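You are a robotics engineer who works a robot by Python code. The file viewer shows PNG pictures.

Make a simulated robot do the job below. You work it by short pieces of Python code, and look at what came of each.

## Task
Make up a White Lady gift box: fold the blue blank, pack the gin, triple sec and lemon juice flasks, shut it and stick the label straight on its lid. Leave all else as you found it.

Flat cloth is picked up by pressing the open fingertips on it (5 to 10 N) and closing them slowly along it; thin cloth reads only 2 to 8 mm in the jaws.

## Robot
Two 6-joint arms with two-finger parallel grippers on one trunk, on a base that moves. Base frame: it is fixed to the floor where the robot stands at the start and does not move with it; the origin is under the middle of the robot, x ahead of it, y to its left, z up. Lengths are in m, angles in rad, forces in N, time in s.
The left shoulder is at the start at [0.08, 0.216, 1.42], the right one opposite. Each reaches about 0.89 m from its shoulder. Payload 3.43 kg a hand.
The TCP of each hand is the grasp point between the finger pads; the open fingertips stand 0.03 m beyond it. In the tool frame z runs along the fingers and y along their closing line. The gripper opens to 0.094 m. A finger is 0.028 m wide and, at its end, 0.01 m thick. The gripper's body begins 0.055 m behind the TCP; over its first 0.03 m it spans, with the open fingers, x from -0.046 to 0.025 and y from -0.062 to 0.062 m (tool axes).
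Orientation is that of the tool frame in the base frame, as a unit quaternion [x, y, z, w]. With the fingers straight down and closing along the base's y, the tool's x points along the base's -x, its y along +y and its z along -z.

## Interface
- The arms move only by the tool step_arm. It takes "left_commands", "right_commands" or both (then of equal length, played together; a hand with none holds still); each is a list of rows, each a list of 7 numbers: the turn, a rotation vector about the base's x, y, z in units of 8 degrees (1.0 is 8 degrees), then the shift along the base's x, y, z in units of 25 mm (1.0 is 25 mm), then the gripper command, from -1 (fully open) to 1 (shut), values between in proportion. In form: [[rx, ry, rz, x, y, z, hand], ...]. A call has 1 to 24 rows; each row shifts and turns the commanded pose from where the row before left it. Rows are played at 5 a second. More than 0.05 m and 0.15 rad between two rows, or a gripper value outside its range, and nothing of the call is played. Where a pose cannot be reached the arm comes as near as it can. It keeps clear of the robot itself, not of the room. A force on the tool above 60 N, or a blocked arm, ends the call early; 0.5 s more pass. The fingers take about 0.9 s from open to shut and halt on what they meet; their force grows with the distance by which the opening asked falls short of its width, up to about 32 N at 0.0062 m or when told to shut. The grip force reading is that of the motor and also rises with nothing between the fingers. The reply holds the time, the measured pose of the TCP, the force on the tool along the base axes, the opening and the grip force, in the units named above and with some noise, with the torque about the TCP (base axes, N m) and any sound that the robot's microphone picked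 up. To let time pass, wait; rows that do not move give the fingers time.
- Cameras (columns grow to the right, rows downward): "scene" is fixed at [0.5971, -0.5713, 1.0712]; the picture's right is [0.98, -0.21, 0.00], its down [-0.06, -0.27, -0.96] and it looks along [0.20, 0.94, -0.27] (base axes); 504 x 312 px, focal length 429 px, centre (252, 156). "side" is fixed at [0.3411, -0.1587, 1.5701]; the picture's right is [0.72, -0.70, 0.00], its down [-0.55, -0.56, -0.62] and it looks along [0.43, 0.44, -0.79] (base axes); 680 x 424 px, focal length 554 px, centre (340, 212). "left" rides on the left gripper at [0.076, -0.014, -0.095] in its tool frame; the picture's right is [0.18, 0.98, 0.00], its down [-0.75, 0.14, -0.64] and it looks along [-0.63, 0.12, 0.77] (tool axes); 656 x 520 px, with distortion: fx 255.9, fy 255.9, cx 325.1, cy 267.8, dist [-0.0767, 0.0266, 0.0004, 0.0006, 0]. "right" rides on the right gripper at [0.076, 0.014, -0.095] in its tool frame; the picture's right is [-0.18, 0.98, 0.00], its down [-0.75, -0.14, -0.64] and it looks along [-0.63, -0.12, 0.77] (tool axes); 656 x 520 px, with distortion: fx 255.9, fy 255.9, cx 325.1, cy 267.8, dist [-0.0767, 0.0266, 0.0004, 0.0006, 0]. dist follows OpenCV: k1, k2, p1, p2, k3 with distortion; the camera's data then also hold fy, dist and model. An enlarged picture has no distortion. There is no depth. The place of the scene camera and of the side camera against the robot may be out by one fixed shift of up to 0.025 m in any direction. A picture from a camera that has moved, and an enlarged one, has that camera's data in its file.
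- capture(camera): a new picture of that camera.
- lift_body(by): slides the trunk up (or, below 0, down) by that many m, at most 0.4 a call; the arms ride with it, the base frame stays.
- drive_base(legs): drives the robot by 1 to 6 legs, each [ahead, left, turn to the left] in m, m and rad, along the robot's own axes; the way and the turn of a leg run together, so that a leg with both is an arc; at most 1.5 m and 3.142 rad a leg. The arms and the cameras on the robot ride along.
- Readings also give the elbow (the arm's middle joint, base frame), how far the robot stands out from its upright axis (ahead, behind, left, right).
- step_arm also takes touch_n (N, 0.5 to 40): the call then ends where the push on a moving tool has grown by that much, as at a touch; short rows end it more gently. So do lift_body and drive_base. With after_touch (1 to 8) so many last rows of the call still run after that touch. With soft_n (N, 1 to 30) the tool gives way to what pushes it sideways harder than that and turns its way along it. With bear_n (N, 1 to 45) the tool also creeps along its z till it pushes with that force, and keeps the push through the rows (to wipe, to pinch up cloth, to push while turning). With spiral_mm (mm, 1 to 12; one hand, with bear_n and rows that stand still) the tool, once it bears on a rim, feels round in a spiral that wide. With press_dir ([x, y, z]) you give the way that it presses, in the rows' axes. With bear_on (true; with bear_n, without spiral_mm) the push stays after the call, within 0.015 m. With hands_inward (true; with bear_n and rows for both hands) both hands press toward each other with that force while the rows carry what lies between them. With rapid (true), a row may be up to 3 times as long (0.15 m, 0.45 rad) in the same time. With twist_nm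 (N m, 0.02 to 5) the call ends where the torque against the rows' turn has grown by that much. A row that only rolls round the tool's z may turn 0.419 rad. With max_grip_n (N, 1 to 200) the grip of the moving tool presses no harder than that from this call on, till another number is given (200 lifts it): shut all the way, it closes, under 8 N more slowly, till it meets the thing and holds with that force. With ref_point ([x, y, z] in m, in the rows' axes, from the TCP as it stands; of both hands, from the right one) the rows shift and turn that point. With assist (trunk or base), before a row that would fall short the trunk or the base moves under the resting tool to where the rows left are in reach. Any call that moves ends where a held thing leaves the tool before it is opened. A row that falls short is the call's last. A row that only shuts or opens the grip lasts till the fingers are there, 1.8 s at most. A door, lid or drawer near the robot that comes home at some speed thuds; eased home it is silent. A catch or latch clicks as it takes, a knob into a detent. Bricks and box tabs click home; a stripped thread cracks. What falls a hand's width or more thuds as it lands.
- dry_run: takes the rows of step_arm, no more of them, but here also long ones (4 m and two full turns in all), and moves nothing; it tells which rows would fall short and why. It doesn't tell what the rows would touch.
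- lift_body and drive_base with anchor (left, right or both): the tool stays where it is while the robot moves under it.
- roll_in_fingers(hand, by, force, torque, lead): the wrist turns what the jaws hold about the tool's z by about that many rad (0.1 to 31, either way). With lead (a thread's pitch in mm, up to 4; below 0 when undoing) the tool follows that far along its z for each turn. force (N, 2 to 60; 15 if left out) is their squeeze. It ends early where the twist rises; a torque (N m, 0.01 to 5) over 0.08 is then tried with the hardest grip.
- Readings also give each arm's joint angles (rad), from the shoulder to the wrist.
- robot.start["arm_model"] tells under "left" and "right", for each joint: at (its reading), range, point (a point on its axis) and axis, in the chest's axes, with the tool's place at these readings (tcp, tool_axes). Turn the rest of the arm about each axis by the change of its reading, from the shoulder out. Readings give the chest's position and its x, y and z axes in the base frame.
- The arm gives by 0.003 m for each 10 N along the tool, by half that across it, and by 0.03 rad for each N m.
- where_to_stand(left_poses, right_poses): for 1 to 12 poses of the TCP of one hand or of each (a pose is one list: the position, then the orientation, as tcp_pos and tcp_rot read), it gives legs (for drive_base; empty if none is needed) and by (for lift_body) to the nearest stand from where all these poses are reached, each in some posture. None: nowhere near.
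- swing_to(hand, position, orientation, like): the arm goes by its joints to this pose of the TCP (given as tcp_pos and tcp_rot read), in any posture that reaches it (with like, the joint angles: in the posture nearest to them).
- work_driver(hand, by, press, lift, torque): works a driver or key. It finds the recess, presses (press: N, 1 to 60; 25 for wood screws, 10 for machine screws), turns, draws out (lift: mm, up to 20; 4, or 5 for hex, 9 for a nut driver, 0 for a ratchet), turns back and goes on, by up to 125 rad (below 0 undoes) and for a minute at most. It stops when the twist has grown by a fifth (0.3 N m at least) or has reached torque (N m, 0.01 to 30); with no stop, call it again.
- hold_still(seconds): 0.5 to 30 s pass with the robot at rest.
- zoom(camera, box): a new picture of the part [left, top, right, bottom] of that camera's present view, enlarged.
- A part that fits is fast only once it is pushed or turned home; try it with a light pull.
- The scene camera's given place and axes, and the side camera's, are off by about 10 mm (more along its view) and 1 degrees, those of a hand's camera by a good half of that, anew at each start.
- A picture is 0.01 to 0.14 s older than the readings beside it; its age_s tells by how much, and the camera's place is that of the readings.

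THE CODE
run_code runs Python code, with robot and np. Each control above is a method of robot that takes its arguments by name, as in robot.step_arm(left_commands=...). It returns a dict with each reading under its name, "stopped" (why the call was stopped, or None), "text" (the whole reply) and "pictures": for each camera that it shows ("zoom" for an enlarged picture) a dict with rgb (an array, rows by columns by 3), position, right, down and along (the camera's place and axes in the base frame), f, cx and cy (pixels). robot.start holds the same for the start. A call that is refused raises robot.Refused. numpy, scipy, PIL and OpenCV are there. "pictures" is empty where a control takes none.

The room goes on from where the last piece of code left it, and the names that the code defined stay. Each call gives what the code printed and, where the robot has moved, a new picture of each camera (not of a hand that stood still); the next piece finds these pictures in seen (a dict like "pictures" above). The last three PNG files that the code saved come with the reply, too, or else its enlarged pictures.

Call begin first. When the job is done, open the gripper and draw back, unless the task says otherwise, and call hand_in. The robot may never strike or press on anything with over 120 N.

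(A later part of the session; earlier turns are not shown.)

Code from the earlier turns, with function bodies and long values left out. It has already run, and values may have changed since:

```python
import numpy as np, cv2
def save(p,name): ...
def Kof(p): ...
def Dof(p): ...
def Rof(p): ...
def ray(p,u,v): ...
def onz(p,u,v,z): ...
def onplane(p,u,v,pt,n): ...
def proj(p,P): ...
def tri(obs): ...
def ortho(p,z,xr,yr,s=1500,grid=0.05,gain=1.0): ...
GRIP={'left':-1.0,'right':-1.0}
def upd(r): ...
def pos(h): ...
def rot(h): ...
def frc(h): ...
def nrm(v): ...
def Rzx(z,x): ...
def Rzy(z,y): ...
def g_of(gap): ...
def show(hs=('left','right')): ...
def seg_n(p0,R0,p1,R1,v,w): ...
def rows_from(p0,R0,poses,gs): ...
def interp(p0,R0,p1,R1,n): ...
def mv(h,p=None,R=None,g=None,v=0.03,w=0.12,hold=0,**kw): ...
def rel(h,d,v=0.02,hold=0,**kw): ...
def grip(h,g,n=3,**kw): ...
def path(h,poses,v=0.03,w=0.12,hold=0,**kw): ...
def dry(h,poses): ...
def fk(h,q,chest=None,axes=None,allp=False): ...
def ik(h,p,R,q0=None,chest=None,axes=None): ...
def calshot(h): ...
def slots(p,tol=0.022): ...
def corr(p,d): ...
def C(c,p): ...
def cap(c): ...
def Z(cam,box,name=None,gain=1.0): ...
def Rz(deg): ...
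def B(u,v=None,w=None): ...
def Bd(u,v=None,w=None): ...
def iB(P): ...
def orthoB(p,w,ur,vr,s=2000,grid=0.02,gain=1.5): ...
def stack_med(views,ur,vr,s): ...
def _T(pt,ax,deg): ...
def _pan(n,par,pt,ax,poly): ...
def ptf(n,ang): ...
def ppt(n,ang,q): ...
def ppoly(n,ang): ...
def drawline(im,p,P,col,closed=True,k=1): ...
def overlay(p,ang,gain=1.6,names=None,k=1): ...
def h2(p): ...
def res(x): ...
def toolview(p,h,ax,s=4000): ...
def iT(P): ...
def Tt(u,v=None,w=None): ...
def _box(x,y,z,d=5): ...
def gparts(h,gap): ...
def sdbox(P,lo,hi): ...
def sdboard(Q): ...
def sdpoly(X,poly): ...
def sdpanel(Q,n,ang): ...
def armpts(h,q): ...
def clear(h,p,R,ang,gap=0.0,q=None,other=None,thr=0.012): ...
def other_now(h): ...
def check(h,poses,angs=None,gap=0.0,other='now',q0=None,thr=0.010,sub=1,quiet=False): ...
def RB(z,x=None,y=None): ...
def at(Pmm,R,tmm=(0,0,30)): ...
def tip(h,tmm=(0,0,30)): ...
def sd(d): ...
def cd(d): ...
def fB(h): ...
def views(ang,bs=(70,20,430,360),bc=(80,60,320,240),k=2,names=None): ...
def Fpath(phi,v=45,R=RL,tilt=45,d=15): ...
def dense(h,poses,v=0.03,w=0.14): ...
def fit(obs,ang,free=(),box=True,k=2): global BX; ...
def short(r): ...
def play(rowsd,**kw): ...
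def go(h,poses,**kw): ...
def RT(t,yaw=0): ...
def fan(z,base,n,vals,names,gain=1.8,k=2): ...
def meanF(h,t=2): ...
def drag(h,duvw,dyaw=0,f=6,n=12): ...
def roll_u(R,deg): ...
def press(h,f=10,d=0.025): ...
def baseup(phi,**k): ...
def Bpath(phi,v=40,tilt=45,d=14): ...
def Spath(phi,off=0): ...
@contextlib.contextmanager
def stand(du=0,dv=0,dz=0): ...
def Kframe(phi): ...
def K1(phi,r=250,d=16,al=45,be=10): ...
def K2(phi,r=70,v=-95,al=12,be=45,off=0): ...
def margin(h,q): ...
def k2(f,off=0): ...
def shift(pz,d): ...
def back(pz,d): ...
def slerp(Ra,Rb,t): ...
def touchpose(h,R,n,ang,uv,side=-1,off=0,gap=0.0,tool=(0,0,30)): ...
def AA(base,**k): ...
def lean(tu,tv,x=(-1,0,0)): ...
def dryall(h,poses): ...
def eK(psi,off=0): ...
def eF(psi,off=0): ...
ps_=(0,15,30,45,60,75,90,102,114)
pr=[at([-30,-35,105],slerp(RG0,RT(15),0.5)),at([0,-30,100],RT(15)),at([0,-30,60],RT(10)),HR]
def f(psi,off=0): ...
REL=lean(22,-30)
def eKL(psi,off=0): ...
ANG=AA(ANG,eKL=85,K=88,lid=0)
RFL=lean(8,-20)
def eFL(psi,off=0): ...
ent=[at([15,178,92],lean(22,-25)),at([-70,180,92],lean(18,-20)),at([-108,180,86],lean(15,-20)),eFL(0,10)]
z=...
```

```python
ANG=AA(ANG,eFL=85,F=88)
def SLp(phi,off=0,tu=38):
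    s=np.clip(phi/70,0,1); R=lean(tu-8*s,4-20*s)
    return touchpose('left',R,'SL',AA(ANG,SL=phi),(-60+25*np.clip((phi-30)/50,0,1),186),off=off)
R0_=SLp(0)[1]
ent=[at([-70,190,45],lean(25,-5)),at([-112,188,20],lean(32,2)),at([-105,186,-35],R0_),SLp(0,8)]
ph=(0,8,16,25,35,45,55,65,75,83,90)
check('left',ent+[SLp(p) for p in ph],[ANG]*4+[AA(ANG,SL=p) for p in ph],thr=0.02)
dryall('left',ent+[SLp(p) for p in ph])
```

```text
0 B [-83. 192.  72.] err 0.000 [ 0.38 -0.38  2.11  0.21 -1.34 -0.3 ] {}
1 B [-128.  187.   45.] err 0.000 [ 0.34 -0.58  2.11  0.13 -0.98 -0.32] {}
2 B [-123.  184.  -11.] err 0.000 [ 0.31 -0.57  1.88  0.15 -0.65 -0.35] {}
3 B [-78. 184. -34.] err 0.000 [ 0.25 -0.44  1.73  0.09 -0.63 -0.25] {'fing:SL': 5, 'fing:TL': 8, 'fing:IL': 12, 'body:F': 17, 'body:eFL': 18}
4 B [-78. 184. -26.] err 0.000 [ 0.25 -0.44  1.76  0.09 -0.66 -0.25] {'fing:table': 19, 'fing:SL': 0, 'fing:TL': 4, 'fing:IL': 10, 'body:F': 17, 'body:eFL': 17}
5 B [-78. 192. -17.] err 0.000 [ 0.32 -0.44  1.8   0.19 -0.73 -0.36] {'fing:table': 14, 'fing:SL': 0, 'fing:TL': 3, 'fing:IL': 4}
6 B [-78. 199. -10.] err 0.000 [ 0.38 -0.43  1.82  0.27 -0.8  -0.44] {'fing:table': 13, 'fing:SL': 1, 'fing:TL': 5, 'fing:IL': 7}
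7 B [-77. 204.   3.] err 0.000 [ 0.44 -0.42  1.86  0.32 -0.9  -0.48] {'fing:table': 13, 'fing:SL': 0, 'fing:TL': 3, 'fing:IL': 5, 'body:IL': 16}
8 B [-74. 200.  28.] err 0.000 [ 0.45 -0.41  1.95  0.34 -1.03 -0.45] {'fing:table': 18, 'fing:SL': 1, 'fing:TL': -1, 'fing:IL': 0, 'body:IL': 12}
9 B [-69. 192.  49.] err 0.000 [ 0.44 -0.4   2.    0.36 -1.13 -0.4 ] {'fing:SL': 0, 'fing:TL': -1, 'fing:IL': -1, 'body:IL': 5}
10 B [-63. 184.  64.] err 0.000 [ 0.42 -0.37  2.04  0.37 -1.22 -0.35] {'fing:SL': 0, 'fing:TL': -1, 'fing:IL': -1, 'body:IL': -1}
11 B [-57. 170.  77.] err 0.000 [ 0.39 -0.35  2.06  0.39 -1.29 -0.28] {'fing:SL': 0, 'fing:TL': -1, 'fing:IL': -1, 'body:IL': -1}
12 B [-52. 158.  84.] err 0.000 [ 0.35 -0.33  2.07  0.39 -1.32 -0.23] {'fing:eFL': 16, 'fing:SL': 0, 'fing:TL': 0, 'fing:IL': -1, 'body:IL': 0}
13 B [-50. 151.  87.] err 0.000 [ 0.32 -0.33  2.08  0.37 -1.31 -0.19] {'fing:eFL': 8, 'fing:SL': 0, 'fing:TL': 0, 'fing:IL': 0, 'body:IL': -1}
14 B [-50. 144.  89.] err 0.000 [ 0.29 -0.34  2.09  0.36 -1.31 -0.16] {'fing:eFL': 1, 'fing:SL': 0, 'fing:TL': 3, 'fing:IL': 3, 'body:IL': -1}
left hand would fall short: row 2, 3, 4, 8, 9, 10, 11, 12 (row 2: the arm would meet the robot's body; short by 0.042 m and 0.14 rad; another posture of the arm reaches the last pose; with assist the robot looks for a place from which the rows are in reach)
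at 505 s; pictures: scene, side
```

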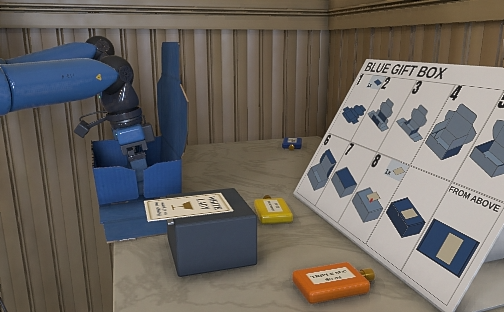

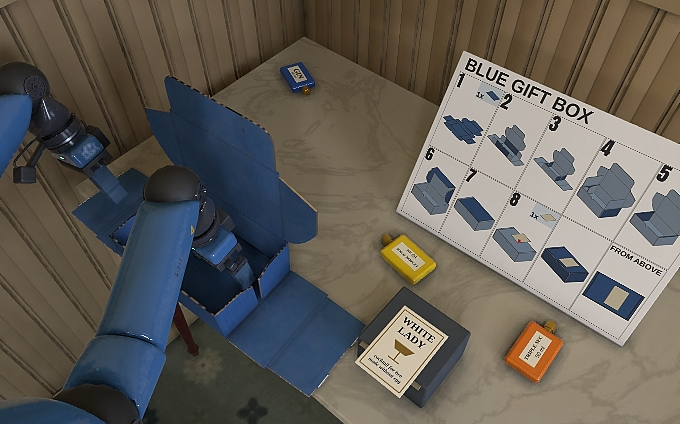

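```python
rel('right',[0,0,0.012],hold=1)
r=upd(robot.drive_base(legs=[[0,0,0.26]],anchor='both')); show(); print(r['robot x, y, heading'],r['stands out'])
def SLp(phi,off=0,tu=42):
    s=np.clip(phi/70,0,1); R=lean(tu,-14*s)
    return touchpose('left',R,'SL',AA(ANG,SL=phi),(-60+5*s,186-6*s),off=off)
R0_=SLp(0)[1]
ent=[at([-70,190,45],lean(25,-5)),at([-112,188,20],lean(32,2)),at([-105,186,-30],R0_),SLp(0,8)]
check('left',ent+[SLp(p) for p in ph],[ANG]*4+[AA(ANG,SL=p) for p in ph],thr=0.012)
dryall('left',ent+[SLp(p) for p in ph])
```

```text
left p [0.4917 0.5663 0.8446] z [ 0.176 -0.312 -0.934] x [-0.97 -0.19 -0.12] F [-0.7 -1.1  0. ] gap 0.0002 gf 25.2 q [ 0.07  0.13  0.    1.66  0.37 -1.74 -0.16]
right p [0.5501 0.3472 0.7969] z [ 0.167  0.033 -0.985] x [-0.97 -0.15 -0.17] F [-0.7  0.7 -0.4] gap 0.0935 gf 0.0 q [-0.43  0.12  0.    1.57 -0.09 -1.54  0.62]
t 508.9 stopped None []
[0.0811, 0.2446, 0.335] [0.538, 0.383, 0.364, 0.366]
0 B [-83. 192.  72.] err 0.000 [-0.   -0.24  2.01  0.16 -1.35 -0.17] {}
1 B [-128.  187.   45.] err 0.000 [-0.08 -0.44  2.03  0.03 -1.03 -0.13] {}
2 B [-125.  186.   -8.] err 0.000 [-0.03 -0.46  1.8   0.18 -0.62 -0.26] {}
3 B [-80. 186. -30.] err 0.000 [-0.06 -0.33  1.64  0.15 -0.59 -0.22] {'fing:SL': 6, 'fing:TL': 8, 'fing:IL': 10}
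4 B [-80. 186. -22.] err 0.000 [-0.06 -0.33  1.67  0.14 -0.61 -0.21] {'fing:SL': 1, 'fing:TL': 3, 'fing:IL': 7}
5 B [-79. 192. -15.] err 0.000 [-0.02 -0.34  1.7   0.22 -0.65 -0.29] {'fing:SL': 0, 'fing:TL': 5, 'fing:IL': 6}
6 B [-79. 196.  -5.] err 0.000 [ 0.02 -0.34  1.73  0.28 -0.7  -0.34] {'fing:SL': 0, 'fing:TL': 5, 'fing:IL': 6}
7 B [-78. 199.   7.] err 0.000 [ 0.05 -0.34  1.77  0.33 -0.75 -0.37] {'fing:SL': 0, 'fing:TL': 4, 'fing:IL': 6}
8 B [-77. 198.  23.] err 0.000 [ 0.07 -0.34  1.83  0.36 -0.82 -0.37] {'fing:SL': 0, 'fing:TL': 1, 'fing:IL': 3}
9 B [-77. 191.  42.] err 0.000 [ 0.06 -0.35  1.89  0.37 -0.88 -0.33] {'fing:SL': 0, 'fing:TL': -1, 'fing:IL': -1, 'body:IL': 11}
10 B [-76. 182.  56.] err 0.000 [ 0.04 -0.36  1.93  0.37 -0.92 -0.28] {'fing:SL': 0, 'fing:TL': -1, 'fing:IL': -1, 'body:IL': 6}
11 B [-75. 171.  66.] err 0.000 [ 0.02 -0.36  1.97  0.38 -0.95 -0.24] {'fing:SL': 0, 'fing:TL': -1, 'fing:IL': -1, 'body:IL': 4}
12 B [-75. 159.  73.] err 0.000 [-0.02 -0.36  1.99  0.36 -0.96 -0.18] {'fing:SL': 0, 'fing:TL': 0, 'fing:IL': 0, 'body:IL': 4}
13 B [-75. 149.  78.] err 0.000 [-0.07 -0.37  2.01  0.33 -0.96 -0.12] {'fing:eFL': 9, 'fing:SL': 0, 'fing:TL': 0, 'fing:IL': 1, 'body:IL': 8}
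14 B [-75. 142.  80.] err 0.000 [-0.1  -0.37  2.02  0.3  -0.95 -0.09] {'fing:F': 8, 'fing:eFL': 2, 'fing:SL': 0, 'fing:TL': 3, 'fing:IL': 4}
every row is in reach
at 509 s; pictures: scene, side
```

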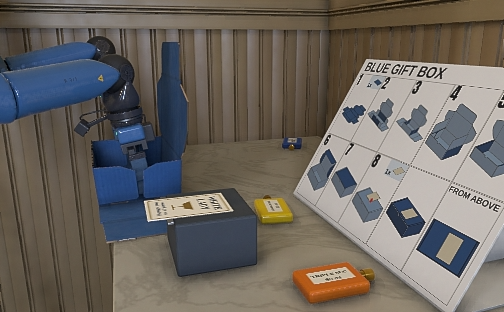

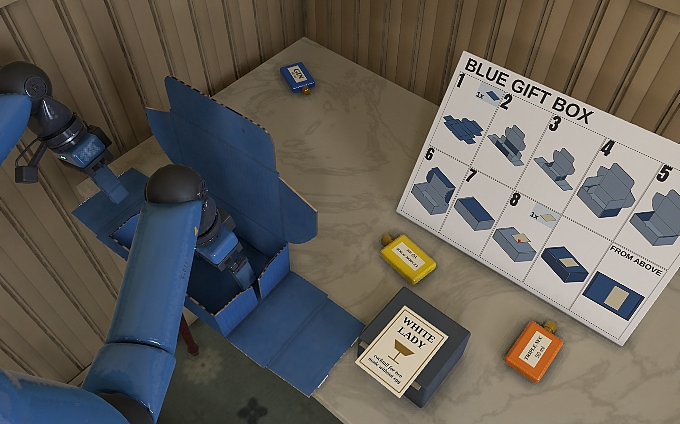

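```python
press('right',20)
go('left',ent[:3],v=0.015,hold=1); go('left',ent[3:],v=0.008,hold=1); print(fB('left'))
for pp in ((0,8,16),(25,35,45),(55,65,75),(83,),(89,)):
    go('left',[SLp(p) for p in pp],v=0.005,hold=2); print(pp[-1],fB('left').round(1),fB('right').round(1))
a,b=views(AA(ANG,SL=89),bs=(10,40,370,380),bc=(60,20,260,260))
z=Z('left',(60,0,560,330)); save(overlay(z,AA(ANG,SL=89),k=2,names=['SL','IL','eFL','F','wL']),'o2.png')
```

```text
STOP: stopped in row 3 (right hand): the force on the tool changed by as much as was asked; the commanded pose now lies on the row's line, as far along as t
[-0.0545  0.3115 -0.6   ]
16 [-3.2 -0.2 -2.6] [ 0.3 -1.4 19.2]
45 [-1.4  0.4 -1.8] [-0.1 -1.6 20.5]
75 [-0.1  2.4 -0.5] [-0.  -1.6 20.5]
83 [-0.3  0.7 -0.6] [ 0.3 -2.3 20.3]
89 [-2.3  2.5 -1.1] [ 1.  -2.4 19.6]
at 526 s; pictures: scene, left, side, o0.png, o1.png, o2.png
```

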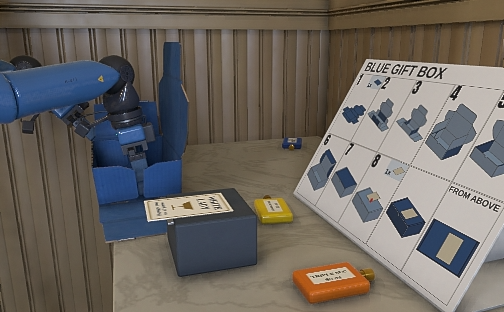

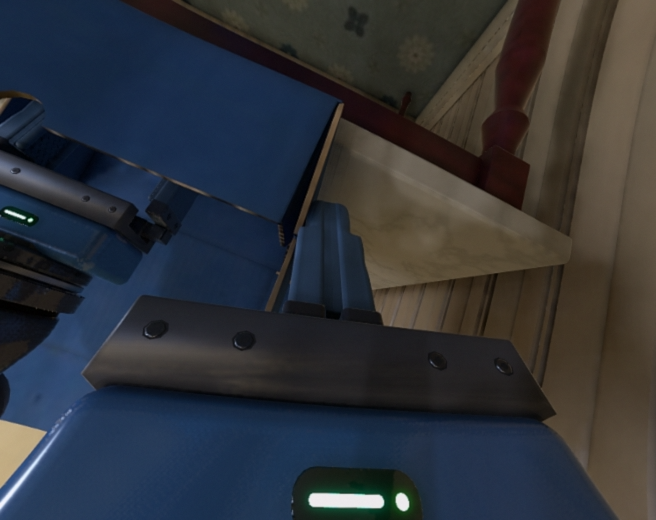

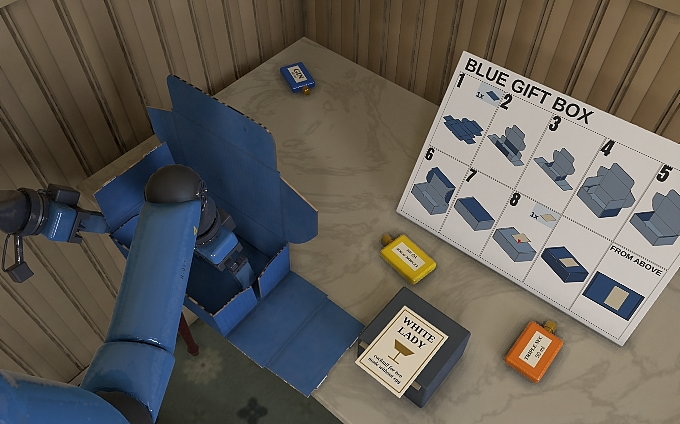

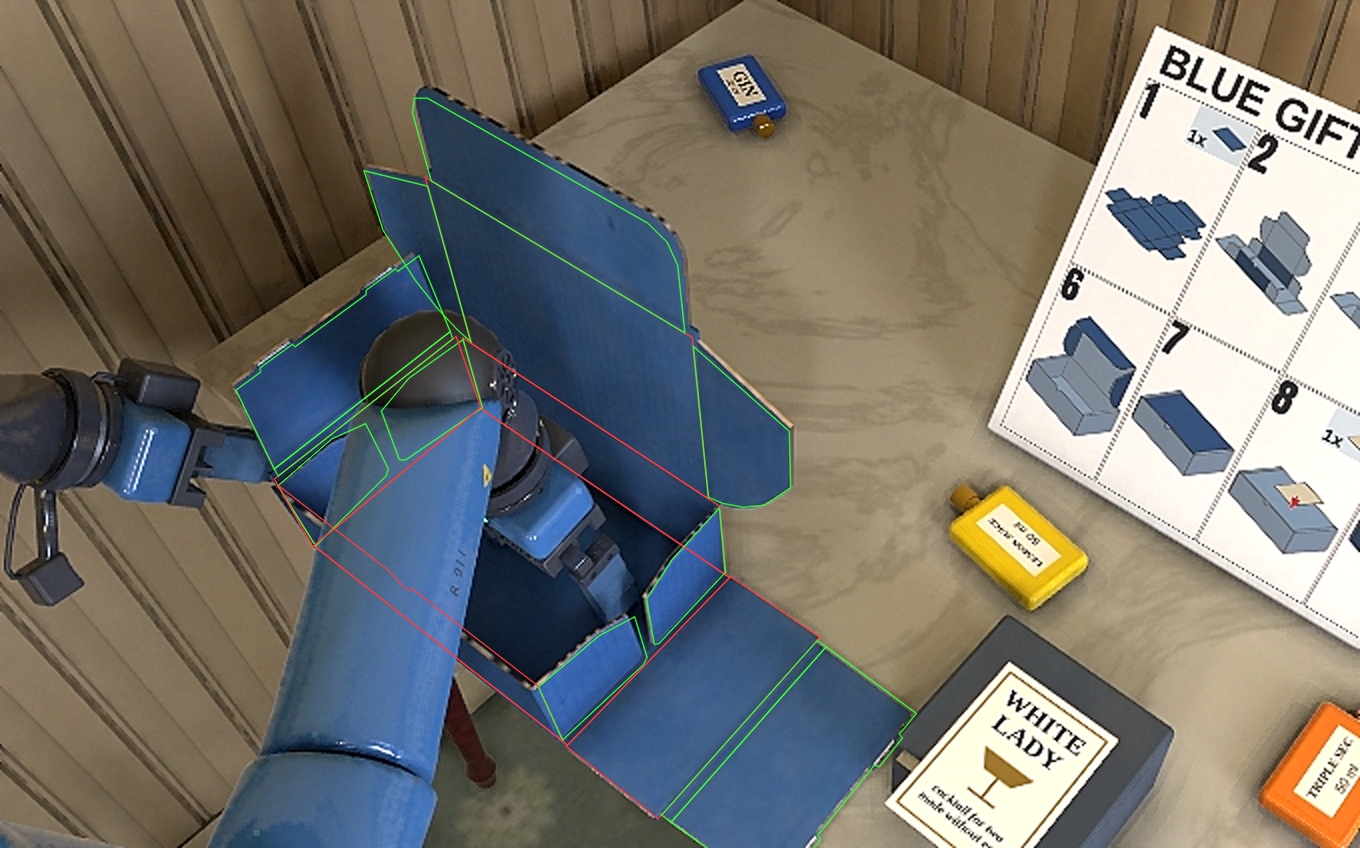

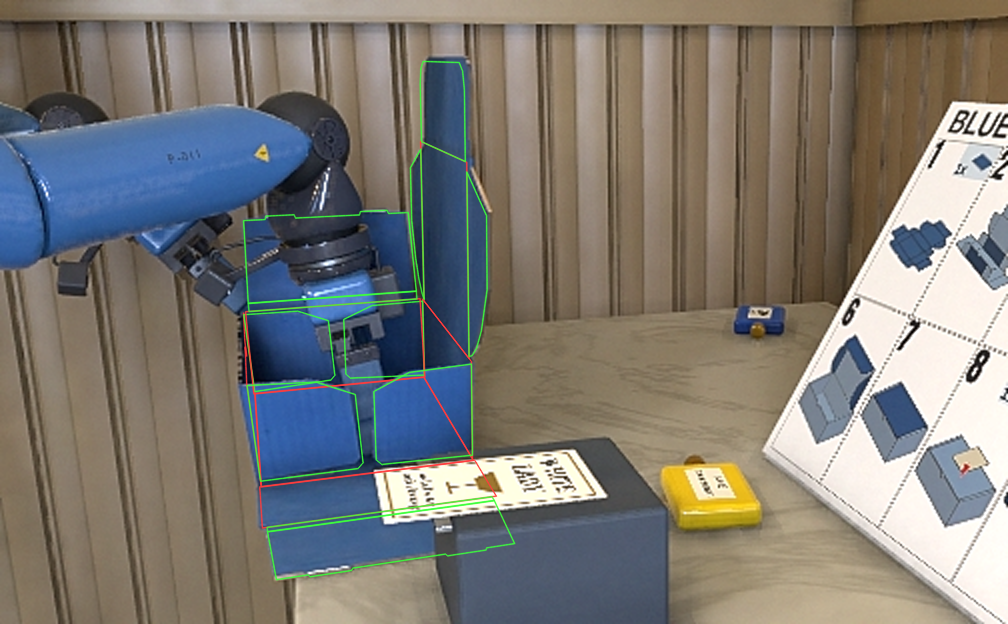

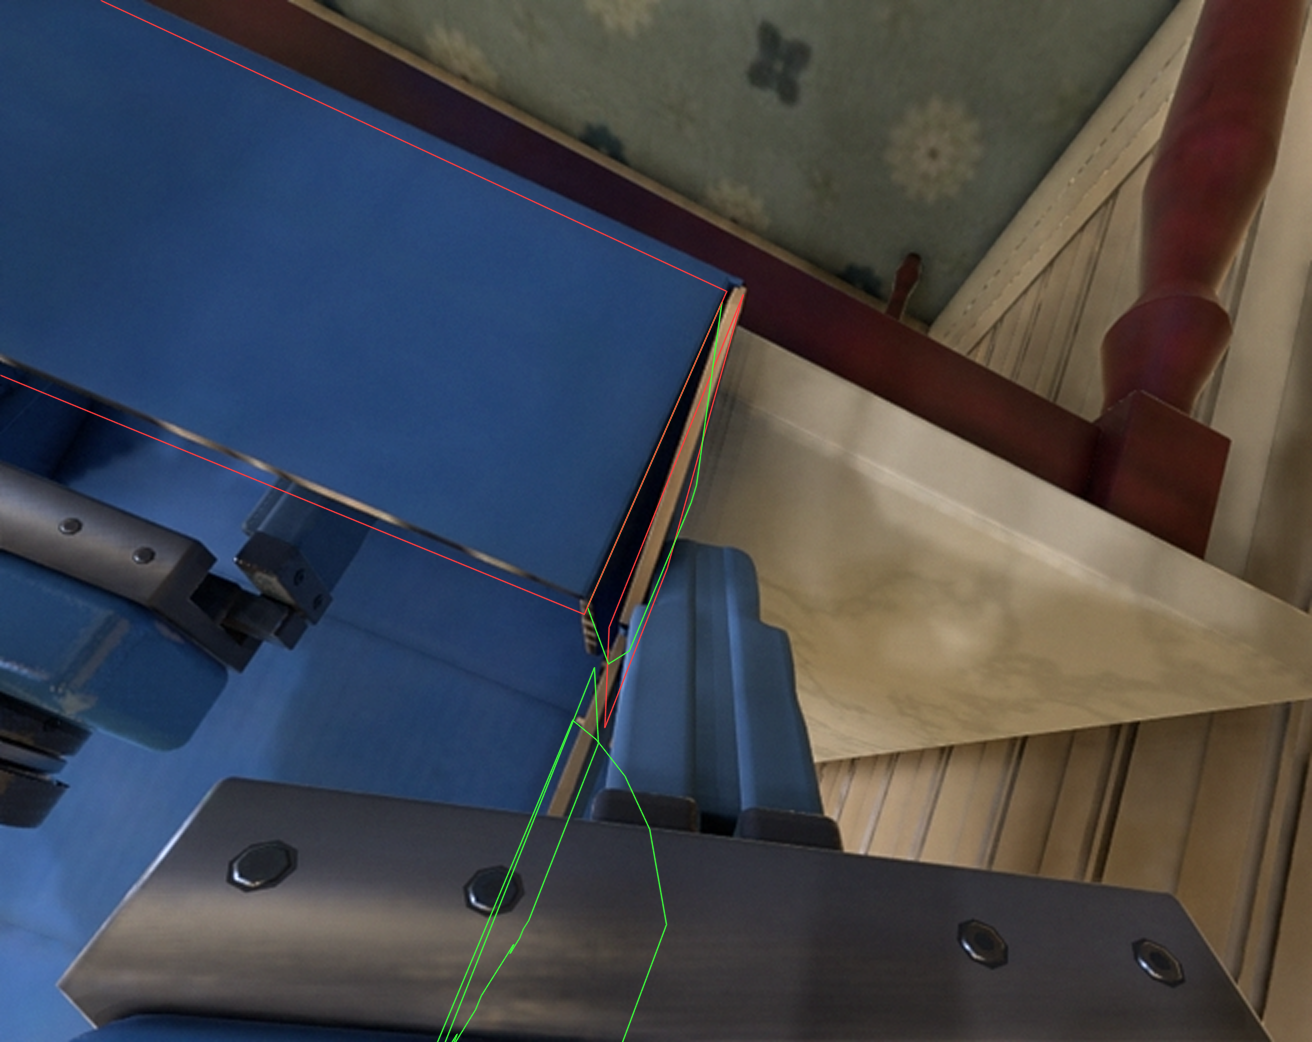

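```python
go('left',[SLp(90.5)],v=0.002,hold=1); upd(robot.hold_still(seconds=14)); print(fB('left'))
go('left',[SLp(p) for p in (83,75,65,55,48)],v=0.008,hold=1)
go('left',[shift(SLp(48),[-45,0,20])],v=0.01,hold=2)
ANG=AA(ANG,SL=64,K=87)
a,b=views(ANG,bs=(10,40,370,380),bc=(60,20,260,260))
```

```text
[-0.4603  0.9788  1.3   ]
at 544 s; pictures: scene, left, side, o0.png, o1.png
```

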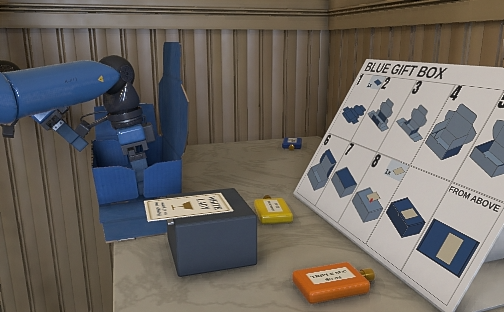

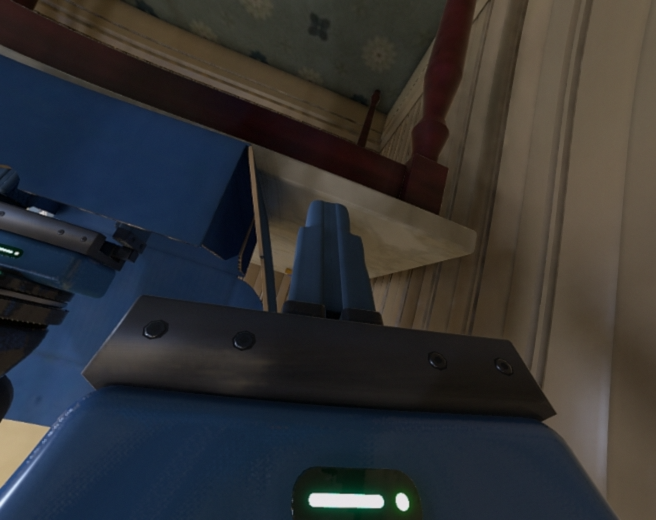

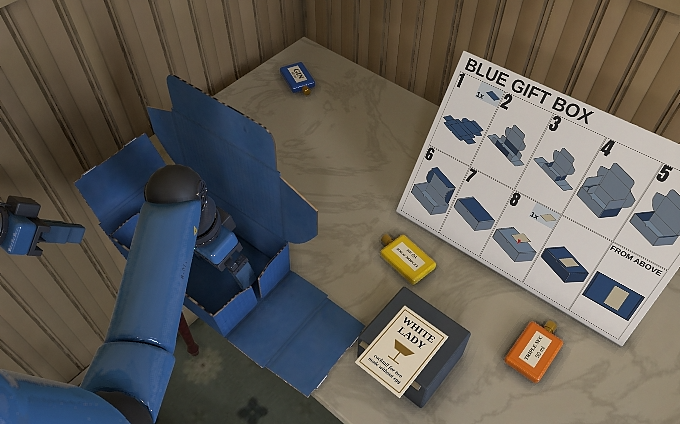

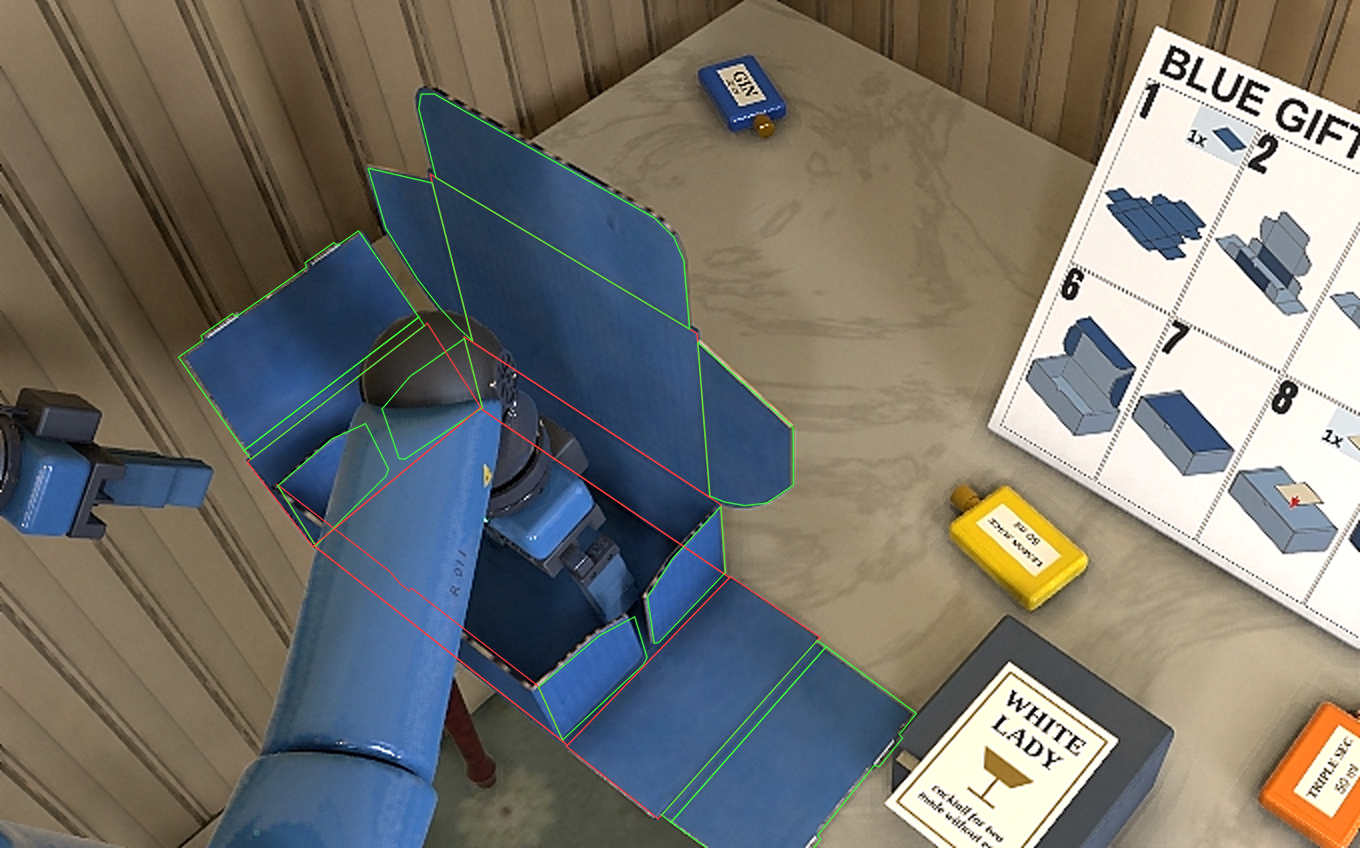

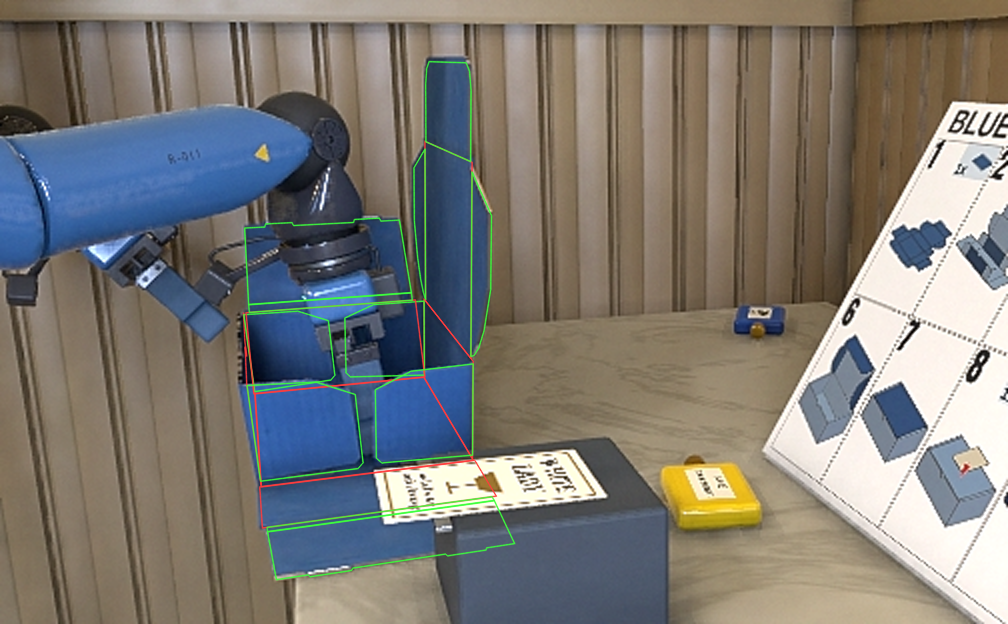

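```python
rel('right',[0,0,0.015],hold=1); GRIP['right']=1
def SRp(phi,off=0,tu=44):
    s=np.clip(phi/70,0,1); R=lean(tu,14*s)
    return touchpose('right',R,'SR',AA(ANG,SR=phi),(-67+12*np.clip((phi-15)/55,0,1),-186+6*s),off=off)
pr=[at([0,-30,100],RT(15)),at([-50,-120,115],RT(25)),at([-90,-190,90],RT(30)),at([-112,-188,20],RT(35)),at([-105,-186,-30],SRp(0)[1]),SRp(0,8)]
q=check('right',pr+[SRp(p) for p in ph],[ANG]*6+[AA(ANG,SR=p) for p in ph],thr=0.012)
ok=dryall('right',pr+[SRp(p) for p in ph])
HL=at([0,45,8],RT(10),(14,0,30))
pl=[at([-125,150,110],lean(40,-5)),at([-90,60,115],RT(30)),at([0,45,100],RT(18)),at([0,45,60],RT(10)),HL]
check('left',pl,ANG,gap=0.094,other=None,thr=0.015)
if ok:
    go('right',pr[:3],hold=1)
    if dryall('left',pl):
        go('left',pl[:3],hold=1); GRIP['left']=-1; go('left',pl[3:],hold=3); press('left',25); show(['left'])
```

```text
0 B [ -8. -30. 129.] err 0.000 [-0.49  0.08  1.9  -0.17 -1.77  0.63] {}
1 B [ -63. -120.  142.] err 0.000 [-0.43 -0.26  2.25 -0.25 -1.62  0.56] {}
2 B [-105. -190.  116.] err 0.000 [-0.29 -0.55  2.32 -0.24 -1.31  0.49] {}
3 B [-129. -188.   45.] err 0.000 [-0.44 -0.63  2.11 -0.41 -1.    0.77] {}
4 B [-126. -186.   -8.] err 0.000 [-0.57 -0.6   1.85 -0.74 -0.79  1.17] {}
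5 B [ -88. -186.  -19.] err 0.000 [-0.39 -0.52  1.78 -0.64 -0.68  0.96] {'fing:table': 4, 'fing:SR': 4, 'fing:TR': 7, 'fing:IR': 9}
6 B [ -88. -186.  -11.] err 0.000 [-0.39 -0.53  1.81 -0.63 -0.7   0.94] {'fing:table': 3, 'fing:SR': 0, 'fing:TR': 1, 'fing:IR': 7}
7 B [ -88. -190.   -4.] err 0.000 [-0.34 -0.54  1.84 -0.56 -0.67  0.87] {'fing:table': 2, 'fing:SR': 0, 'fing:TR': 4, 'fing:IR': 5}
8 B [ -88. -194.    2.] err 0.000 [-0.29 -0.56  1.87 -0.49 -0.64  0.79] {'fing:table': 2, 'fing:SR': 1, 'fing:TR': 7, 'fing:IR': 8}
9 B [ -86. -196.   13.] err 0.000 [-0.23 -0.57  1.91 -0.39 -0.63  0.69] {'fing:table': 2, 'fing:SR': 0, 'fing:TR': 5, 'fing:IR': 8}
10 B [ -83. -197.   25.] err 0.000 [-0.19 -0.58  1.95 -0.29 -0.63  0.6 ] {'fing:table': 9, 'fing:SR': 0, 'fing:TR': 3, 'fing:IR': 6}
11 B [ -81. -190.   41.] err 0.000 [-0.19 -0.59  2.01 -0.24 -0.67  0.57] {'fing:SR': 0, 'fing:TR': -1, 'fing:IR': 2}
12 B [ -79. -181.   55.] err 0.000 [-0.21 -0.59  2.05 -0.21 -0.71  0.58] {'fing:SR': 0, 'fing:TR': -1, 'fing:IR': -1, 'body:IR': 11}
13 B [ -77. -171.   65.] err 0.000 [-0.23 -0.58  2.08 -0.2  -0.74  0.6 ] {'fing:SR': 0, 'fing:TR': -1, 'fing:IR': -1, 'body:IR': 8}
14 B [ -76. -159.   73.] err 0.000 [-0.28 -0.57  2.1  -0.22 -0.77  0.67] {'fing:SR': 0, 'fing:TR': 0, 'fing:IR': 0, 'body:IR': 7}
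15 B [ -76. -149.   77.] err 0.000 [-0.34 -0.56  2.1  -0.27 -0.8   0.74] {'fing:eFR': 9, 'fing:SR': 1, 'fing:TR': 1, 'fing:IR': 1, 'body:IR': 10}
16 B [ -76. -142.   79.] err 0.000 [-0.38 -0.55  2.11 -0.3  -0.82  0.78] {'fing:F': 8, 'fing:eFR': 2, 'fing:SR': 0, 'fing:TR': 3, 'fing:IR': 4}
every row is in reach
0 B [-144.  152.  133.] err 0.000 [-0.15 -0.57  2.32  0.11 -1.06 -0.03] {}
1 B [-105.   60.  141.] err 0.000 [-0.61 -0.28  2.23 -0.21 -1.47  0.39] {}
2 B [ -9.  45. 129.] err 0.000 [-0.5   0.09  1.87 -0.09 -1.66  0.29] {}
3 B [-5. 45. 90.] err 0.000 [-0.47  0.15  1.69 -0.05 -1.68  0.28] {}
4 B [ 9. 45. 40.] err 0.000 [-0.46  0.18  1.5  -0.05 -1.51  0.27] {'fing:table': 11, 'fing:base': 8}
every row is in reach
STOP: stopped in row 7 (left hand): the force on the tool changed by as much as was asked; the commanded pose now lies on the row's line, as far along as th
left p [0.5387 0.422  0.7954] z [ 0.174  0.024 -0.984] x [-0.97 -0.14 -0.18] F [-5.6  3.3 25.1] gap 0.0936 gf 0.1 q [-0.46  0.19  0.    1.46 -0.05 -1.48  0.27]
t 555.1 stopped None ["left joints allow a turn about the tool's z of: [3.142, -2.618]"]
at 555 s; pictures: scene, right, left, side
```

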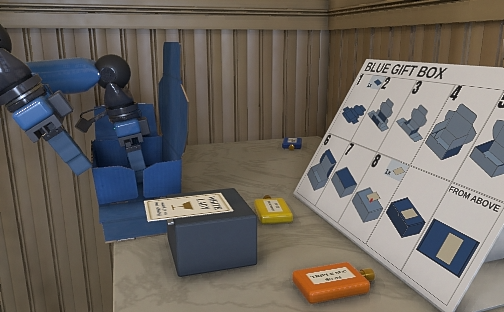

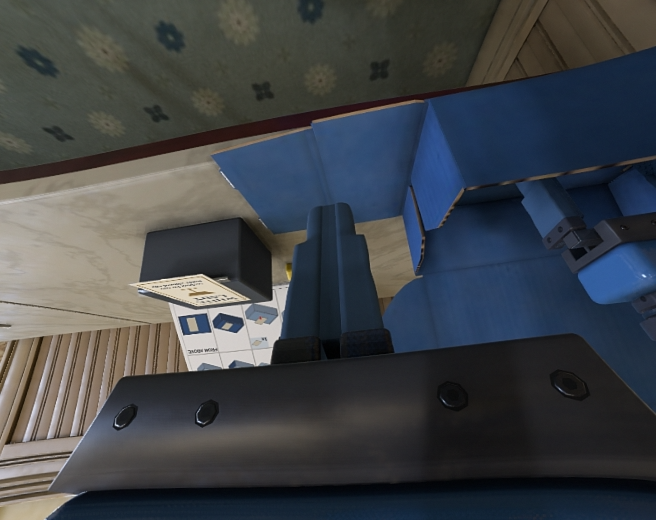

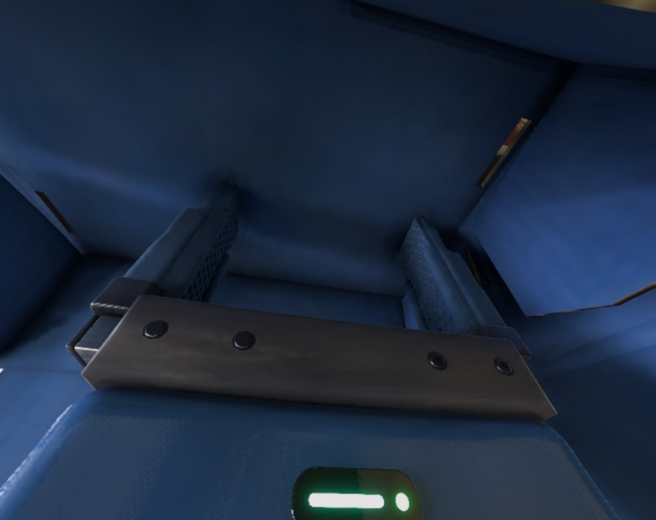

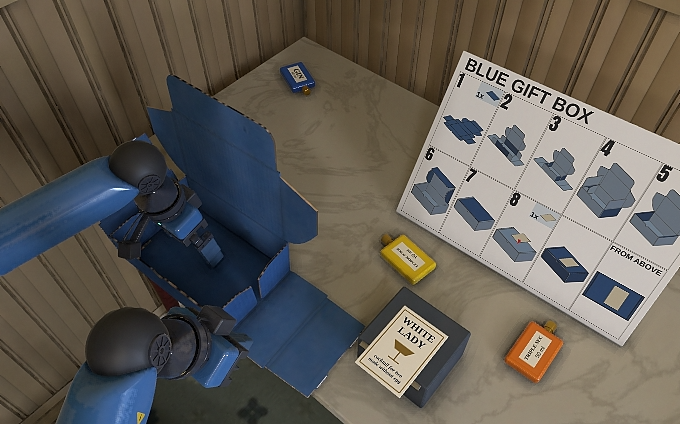

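```python
def SRp(phi,off=0,tu=44):
    s=np.clip(phi/70,0,1); R=lean(tu,14*s)
    return touchpose('right',R,'SR',AA(ANG,SR=phi),(-70+15*np.clip((phi-20)/50,0,1),-186+6*s),off=off)
go('right',pr[3:5],v=0.015,hold=1); go('right',[SRp(0,8)],v=0.006,hold=1); print(fB('right'))
for pp in ((0,8,16),(25,35,45),(55,65,75),(83,),(89,),(91,)):
    go('right',[SRp(p) for p in pp],v=0.005,hold=2); print(pp[-1],fB('right').round(1),fB('left').round(1))
upd(robot.hold_still(seconds=12))
a,b=views(AA(ANG,SR=89),bs=(10,40,370,380),bc=(60,20,260,260))
z=Z('right',(100,0,600,330)); save(overlay(z,AA(ANG,SR=89),k=2,names=['SR','IR','eFR','F','wR']),'o2.png')
```

```text
[-0.5139 -0.732  -0.5   ]
16 [-0.9  1.9 -1.6] [-4.8  3.2 25.2]
45 [-2.9  1.  -2.5] [ 0.2  1.6 23.3]
75 [-5.4 -0.3 -3.9] [ 0.6  0.4 23.4]
83 [-7.1 -4.6 -4.4] [ 1.2  1.3 25.1]
89 [-7.1 -5.5 -4.9] [ 2.1  1.  25.4]
91 [-4.4 -4.9 -4.7] [ 1.1  0.4 25.7]
at 581 s; pictures: scene, right, side, o0.png, o1.png, o2.png
```

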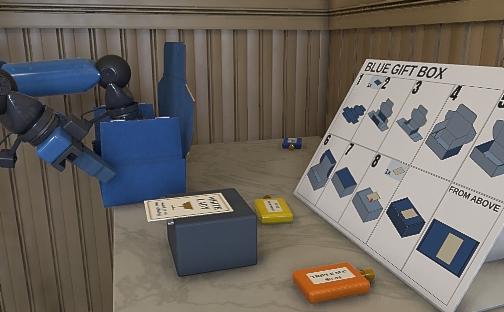

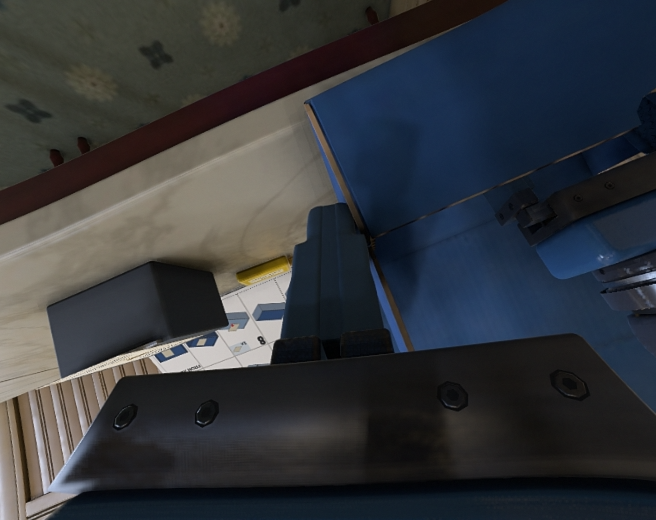

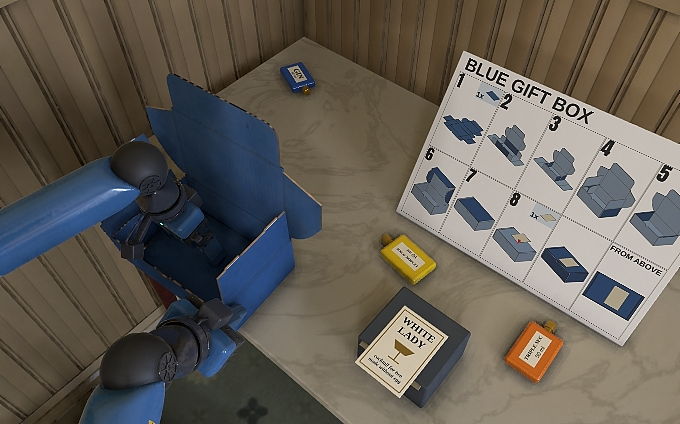

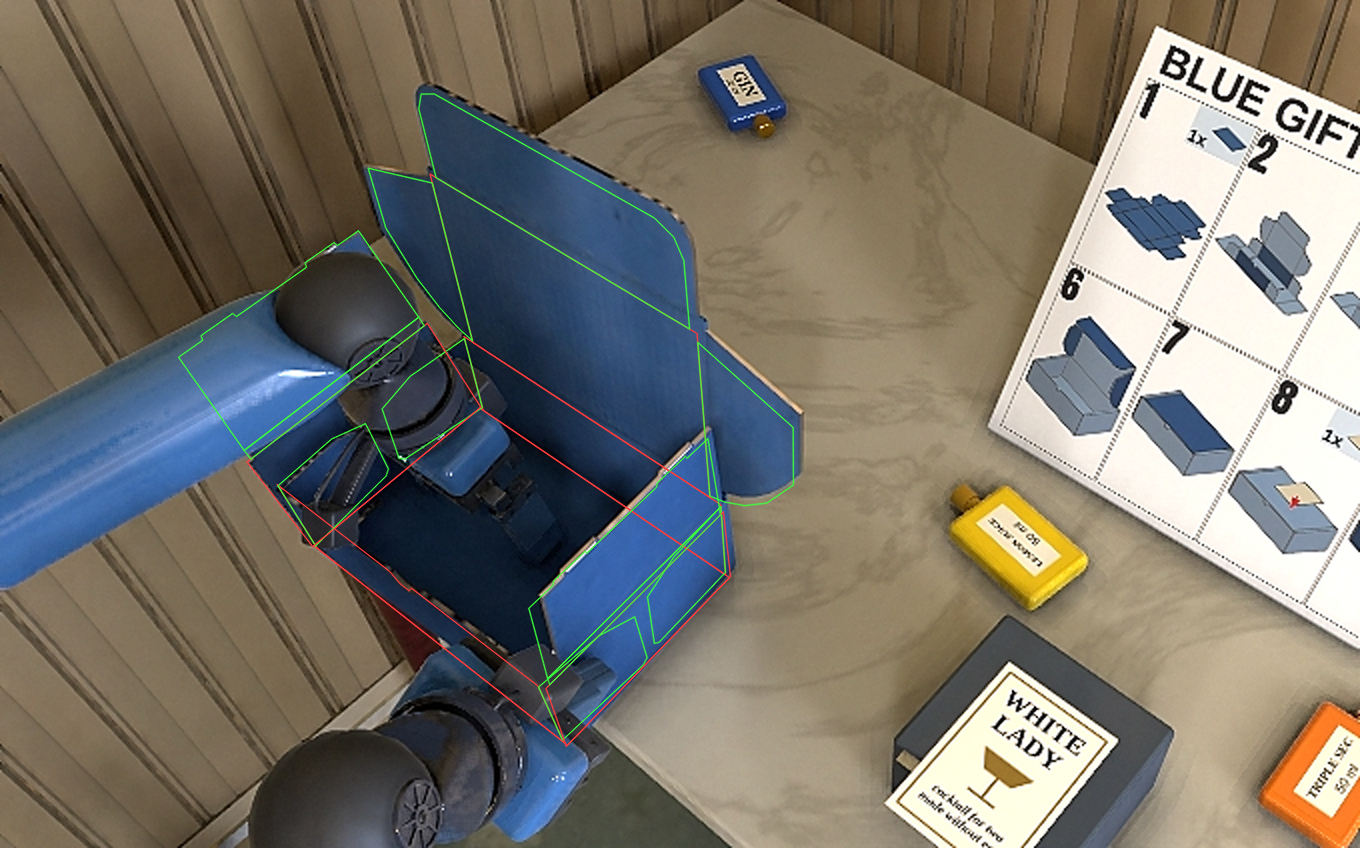

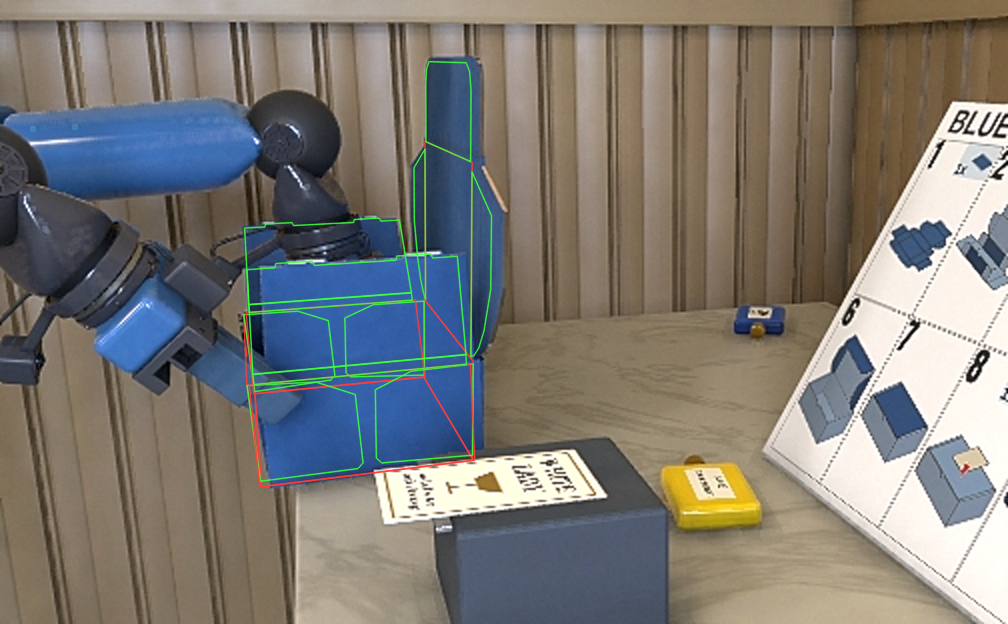

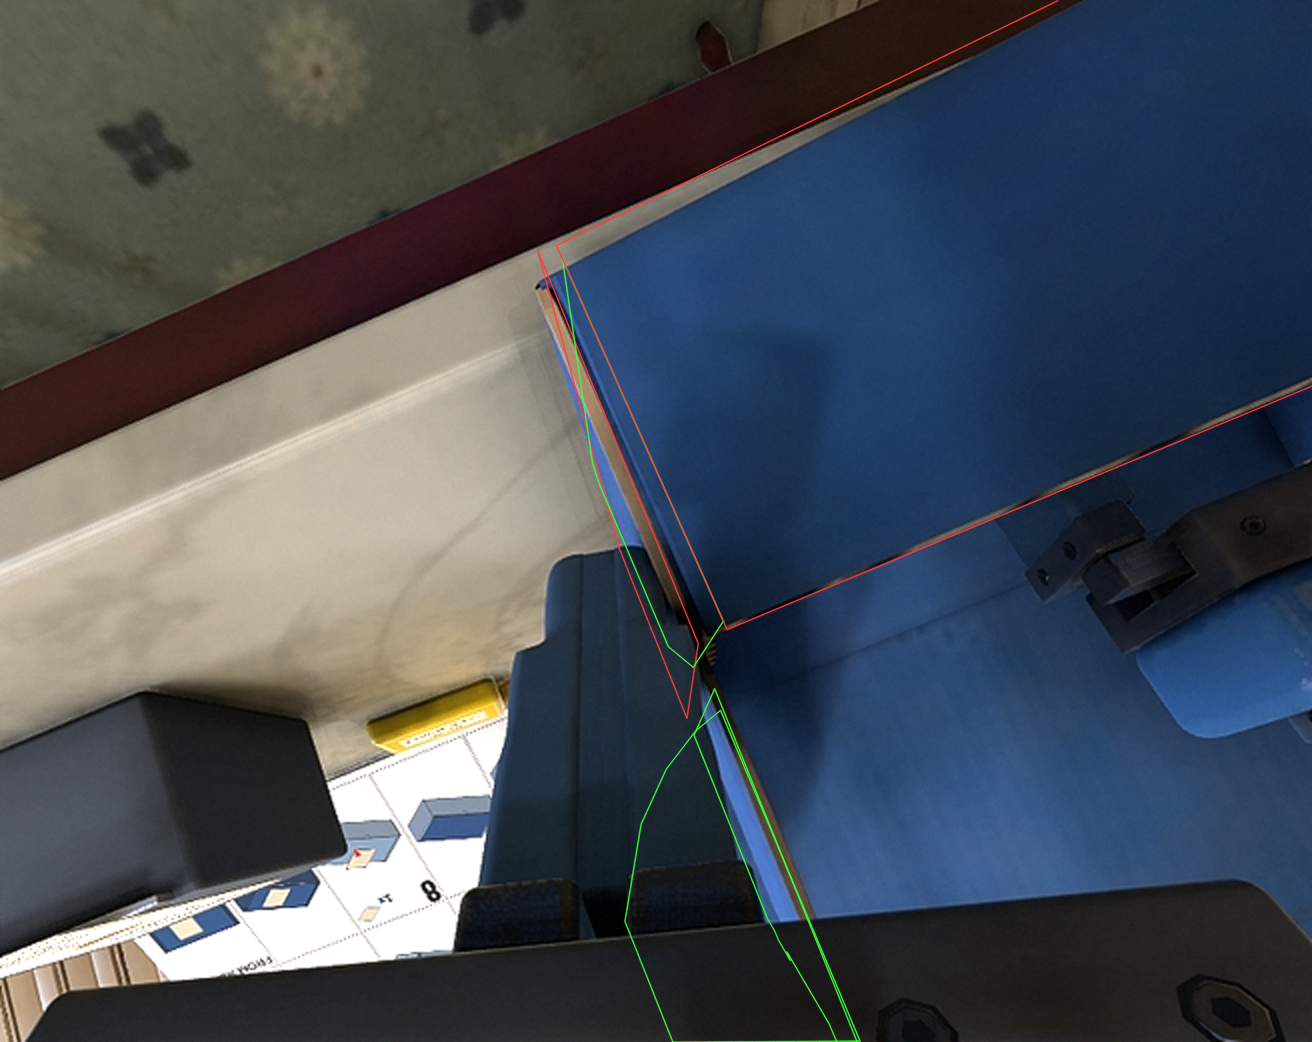

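```python
go('right',[shift(SRp(p),[-3,0,0]) for p in (83,75,65,55,48)],v=0.008,hold=1)
go('right',[shift(SRp(48),[-35,-5,25])],v=0.01,hold=2)
ANG=AA(ANG,SR=63)
a,b=views(ANG,bs=(40,40,400,380),bc=(60,20,260,260))
zr=Z('right',(100,0,656,330)); save(overlay(zr,ANG,k=2,names=['SR','IR','eFR','F','wR']),'o2.png')
```

```text
at 585 s; pictures: scene, right, side, o0.png, o1.png, o2.png
```

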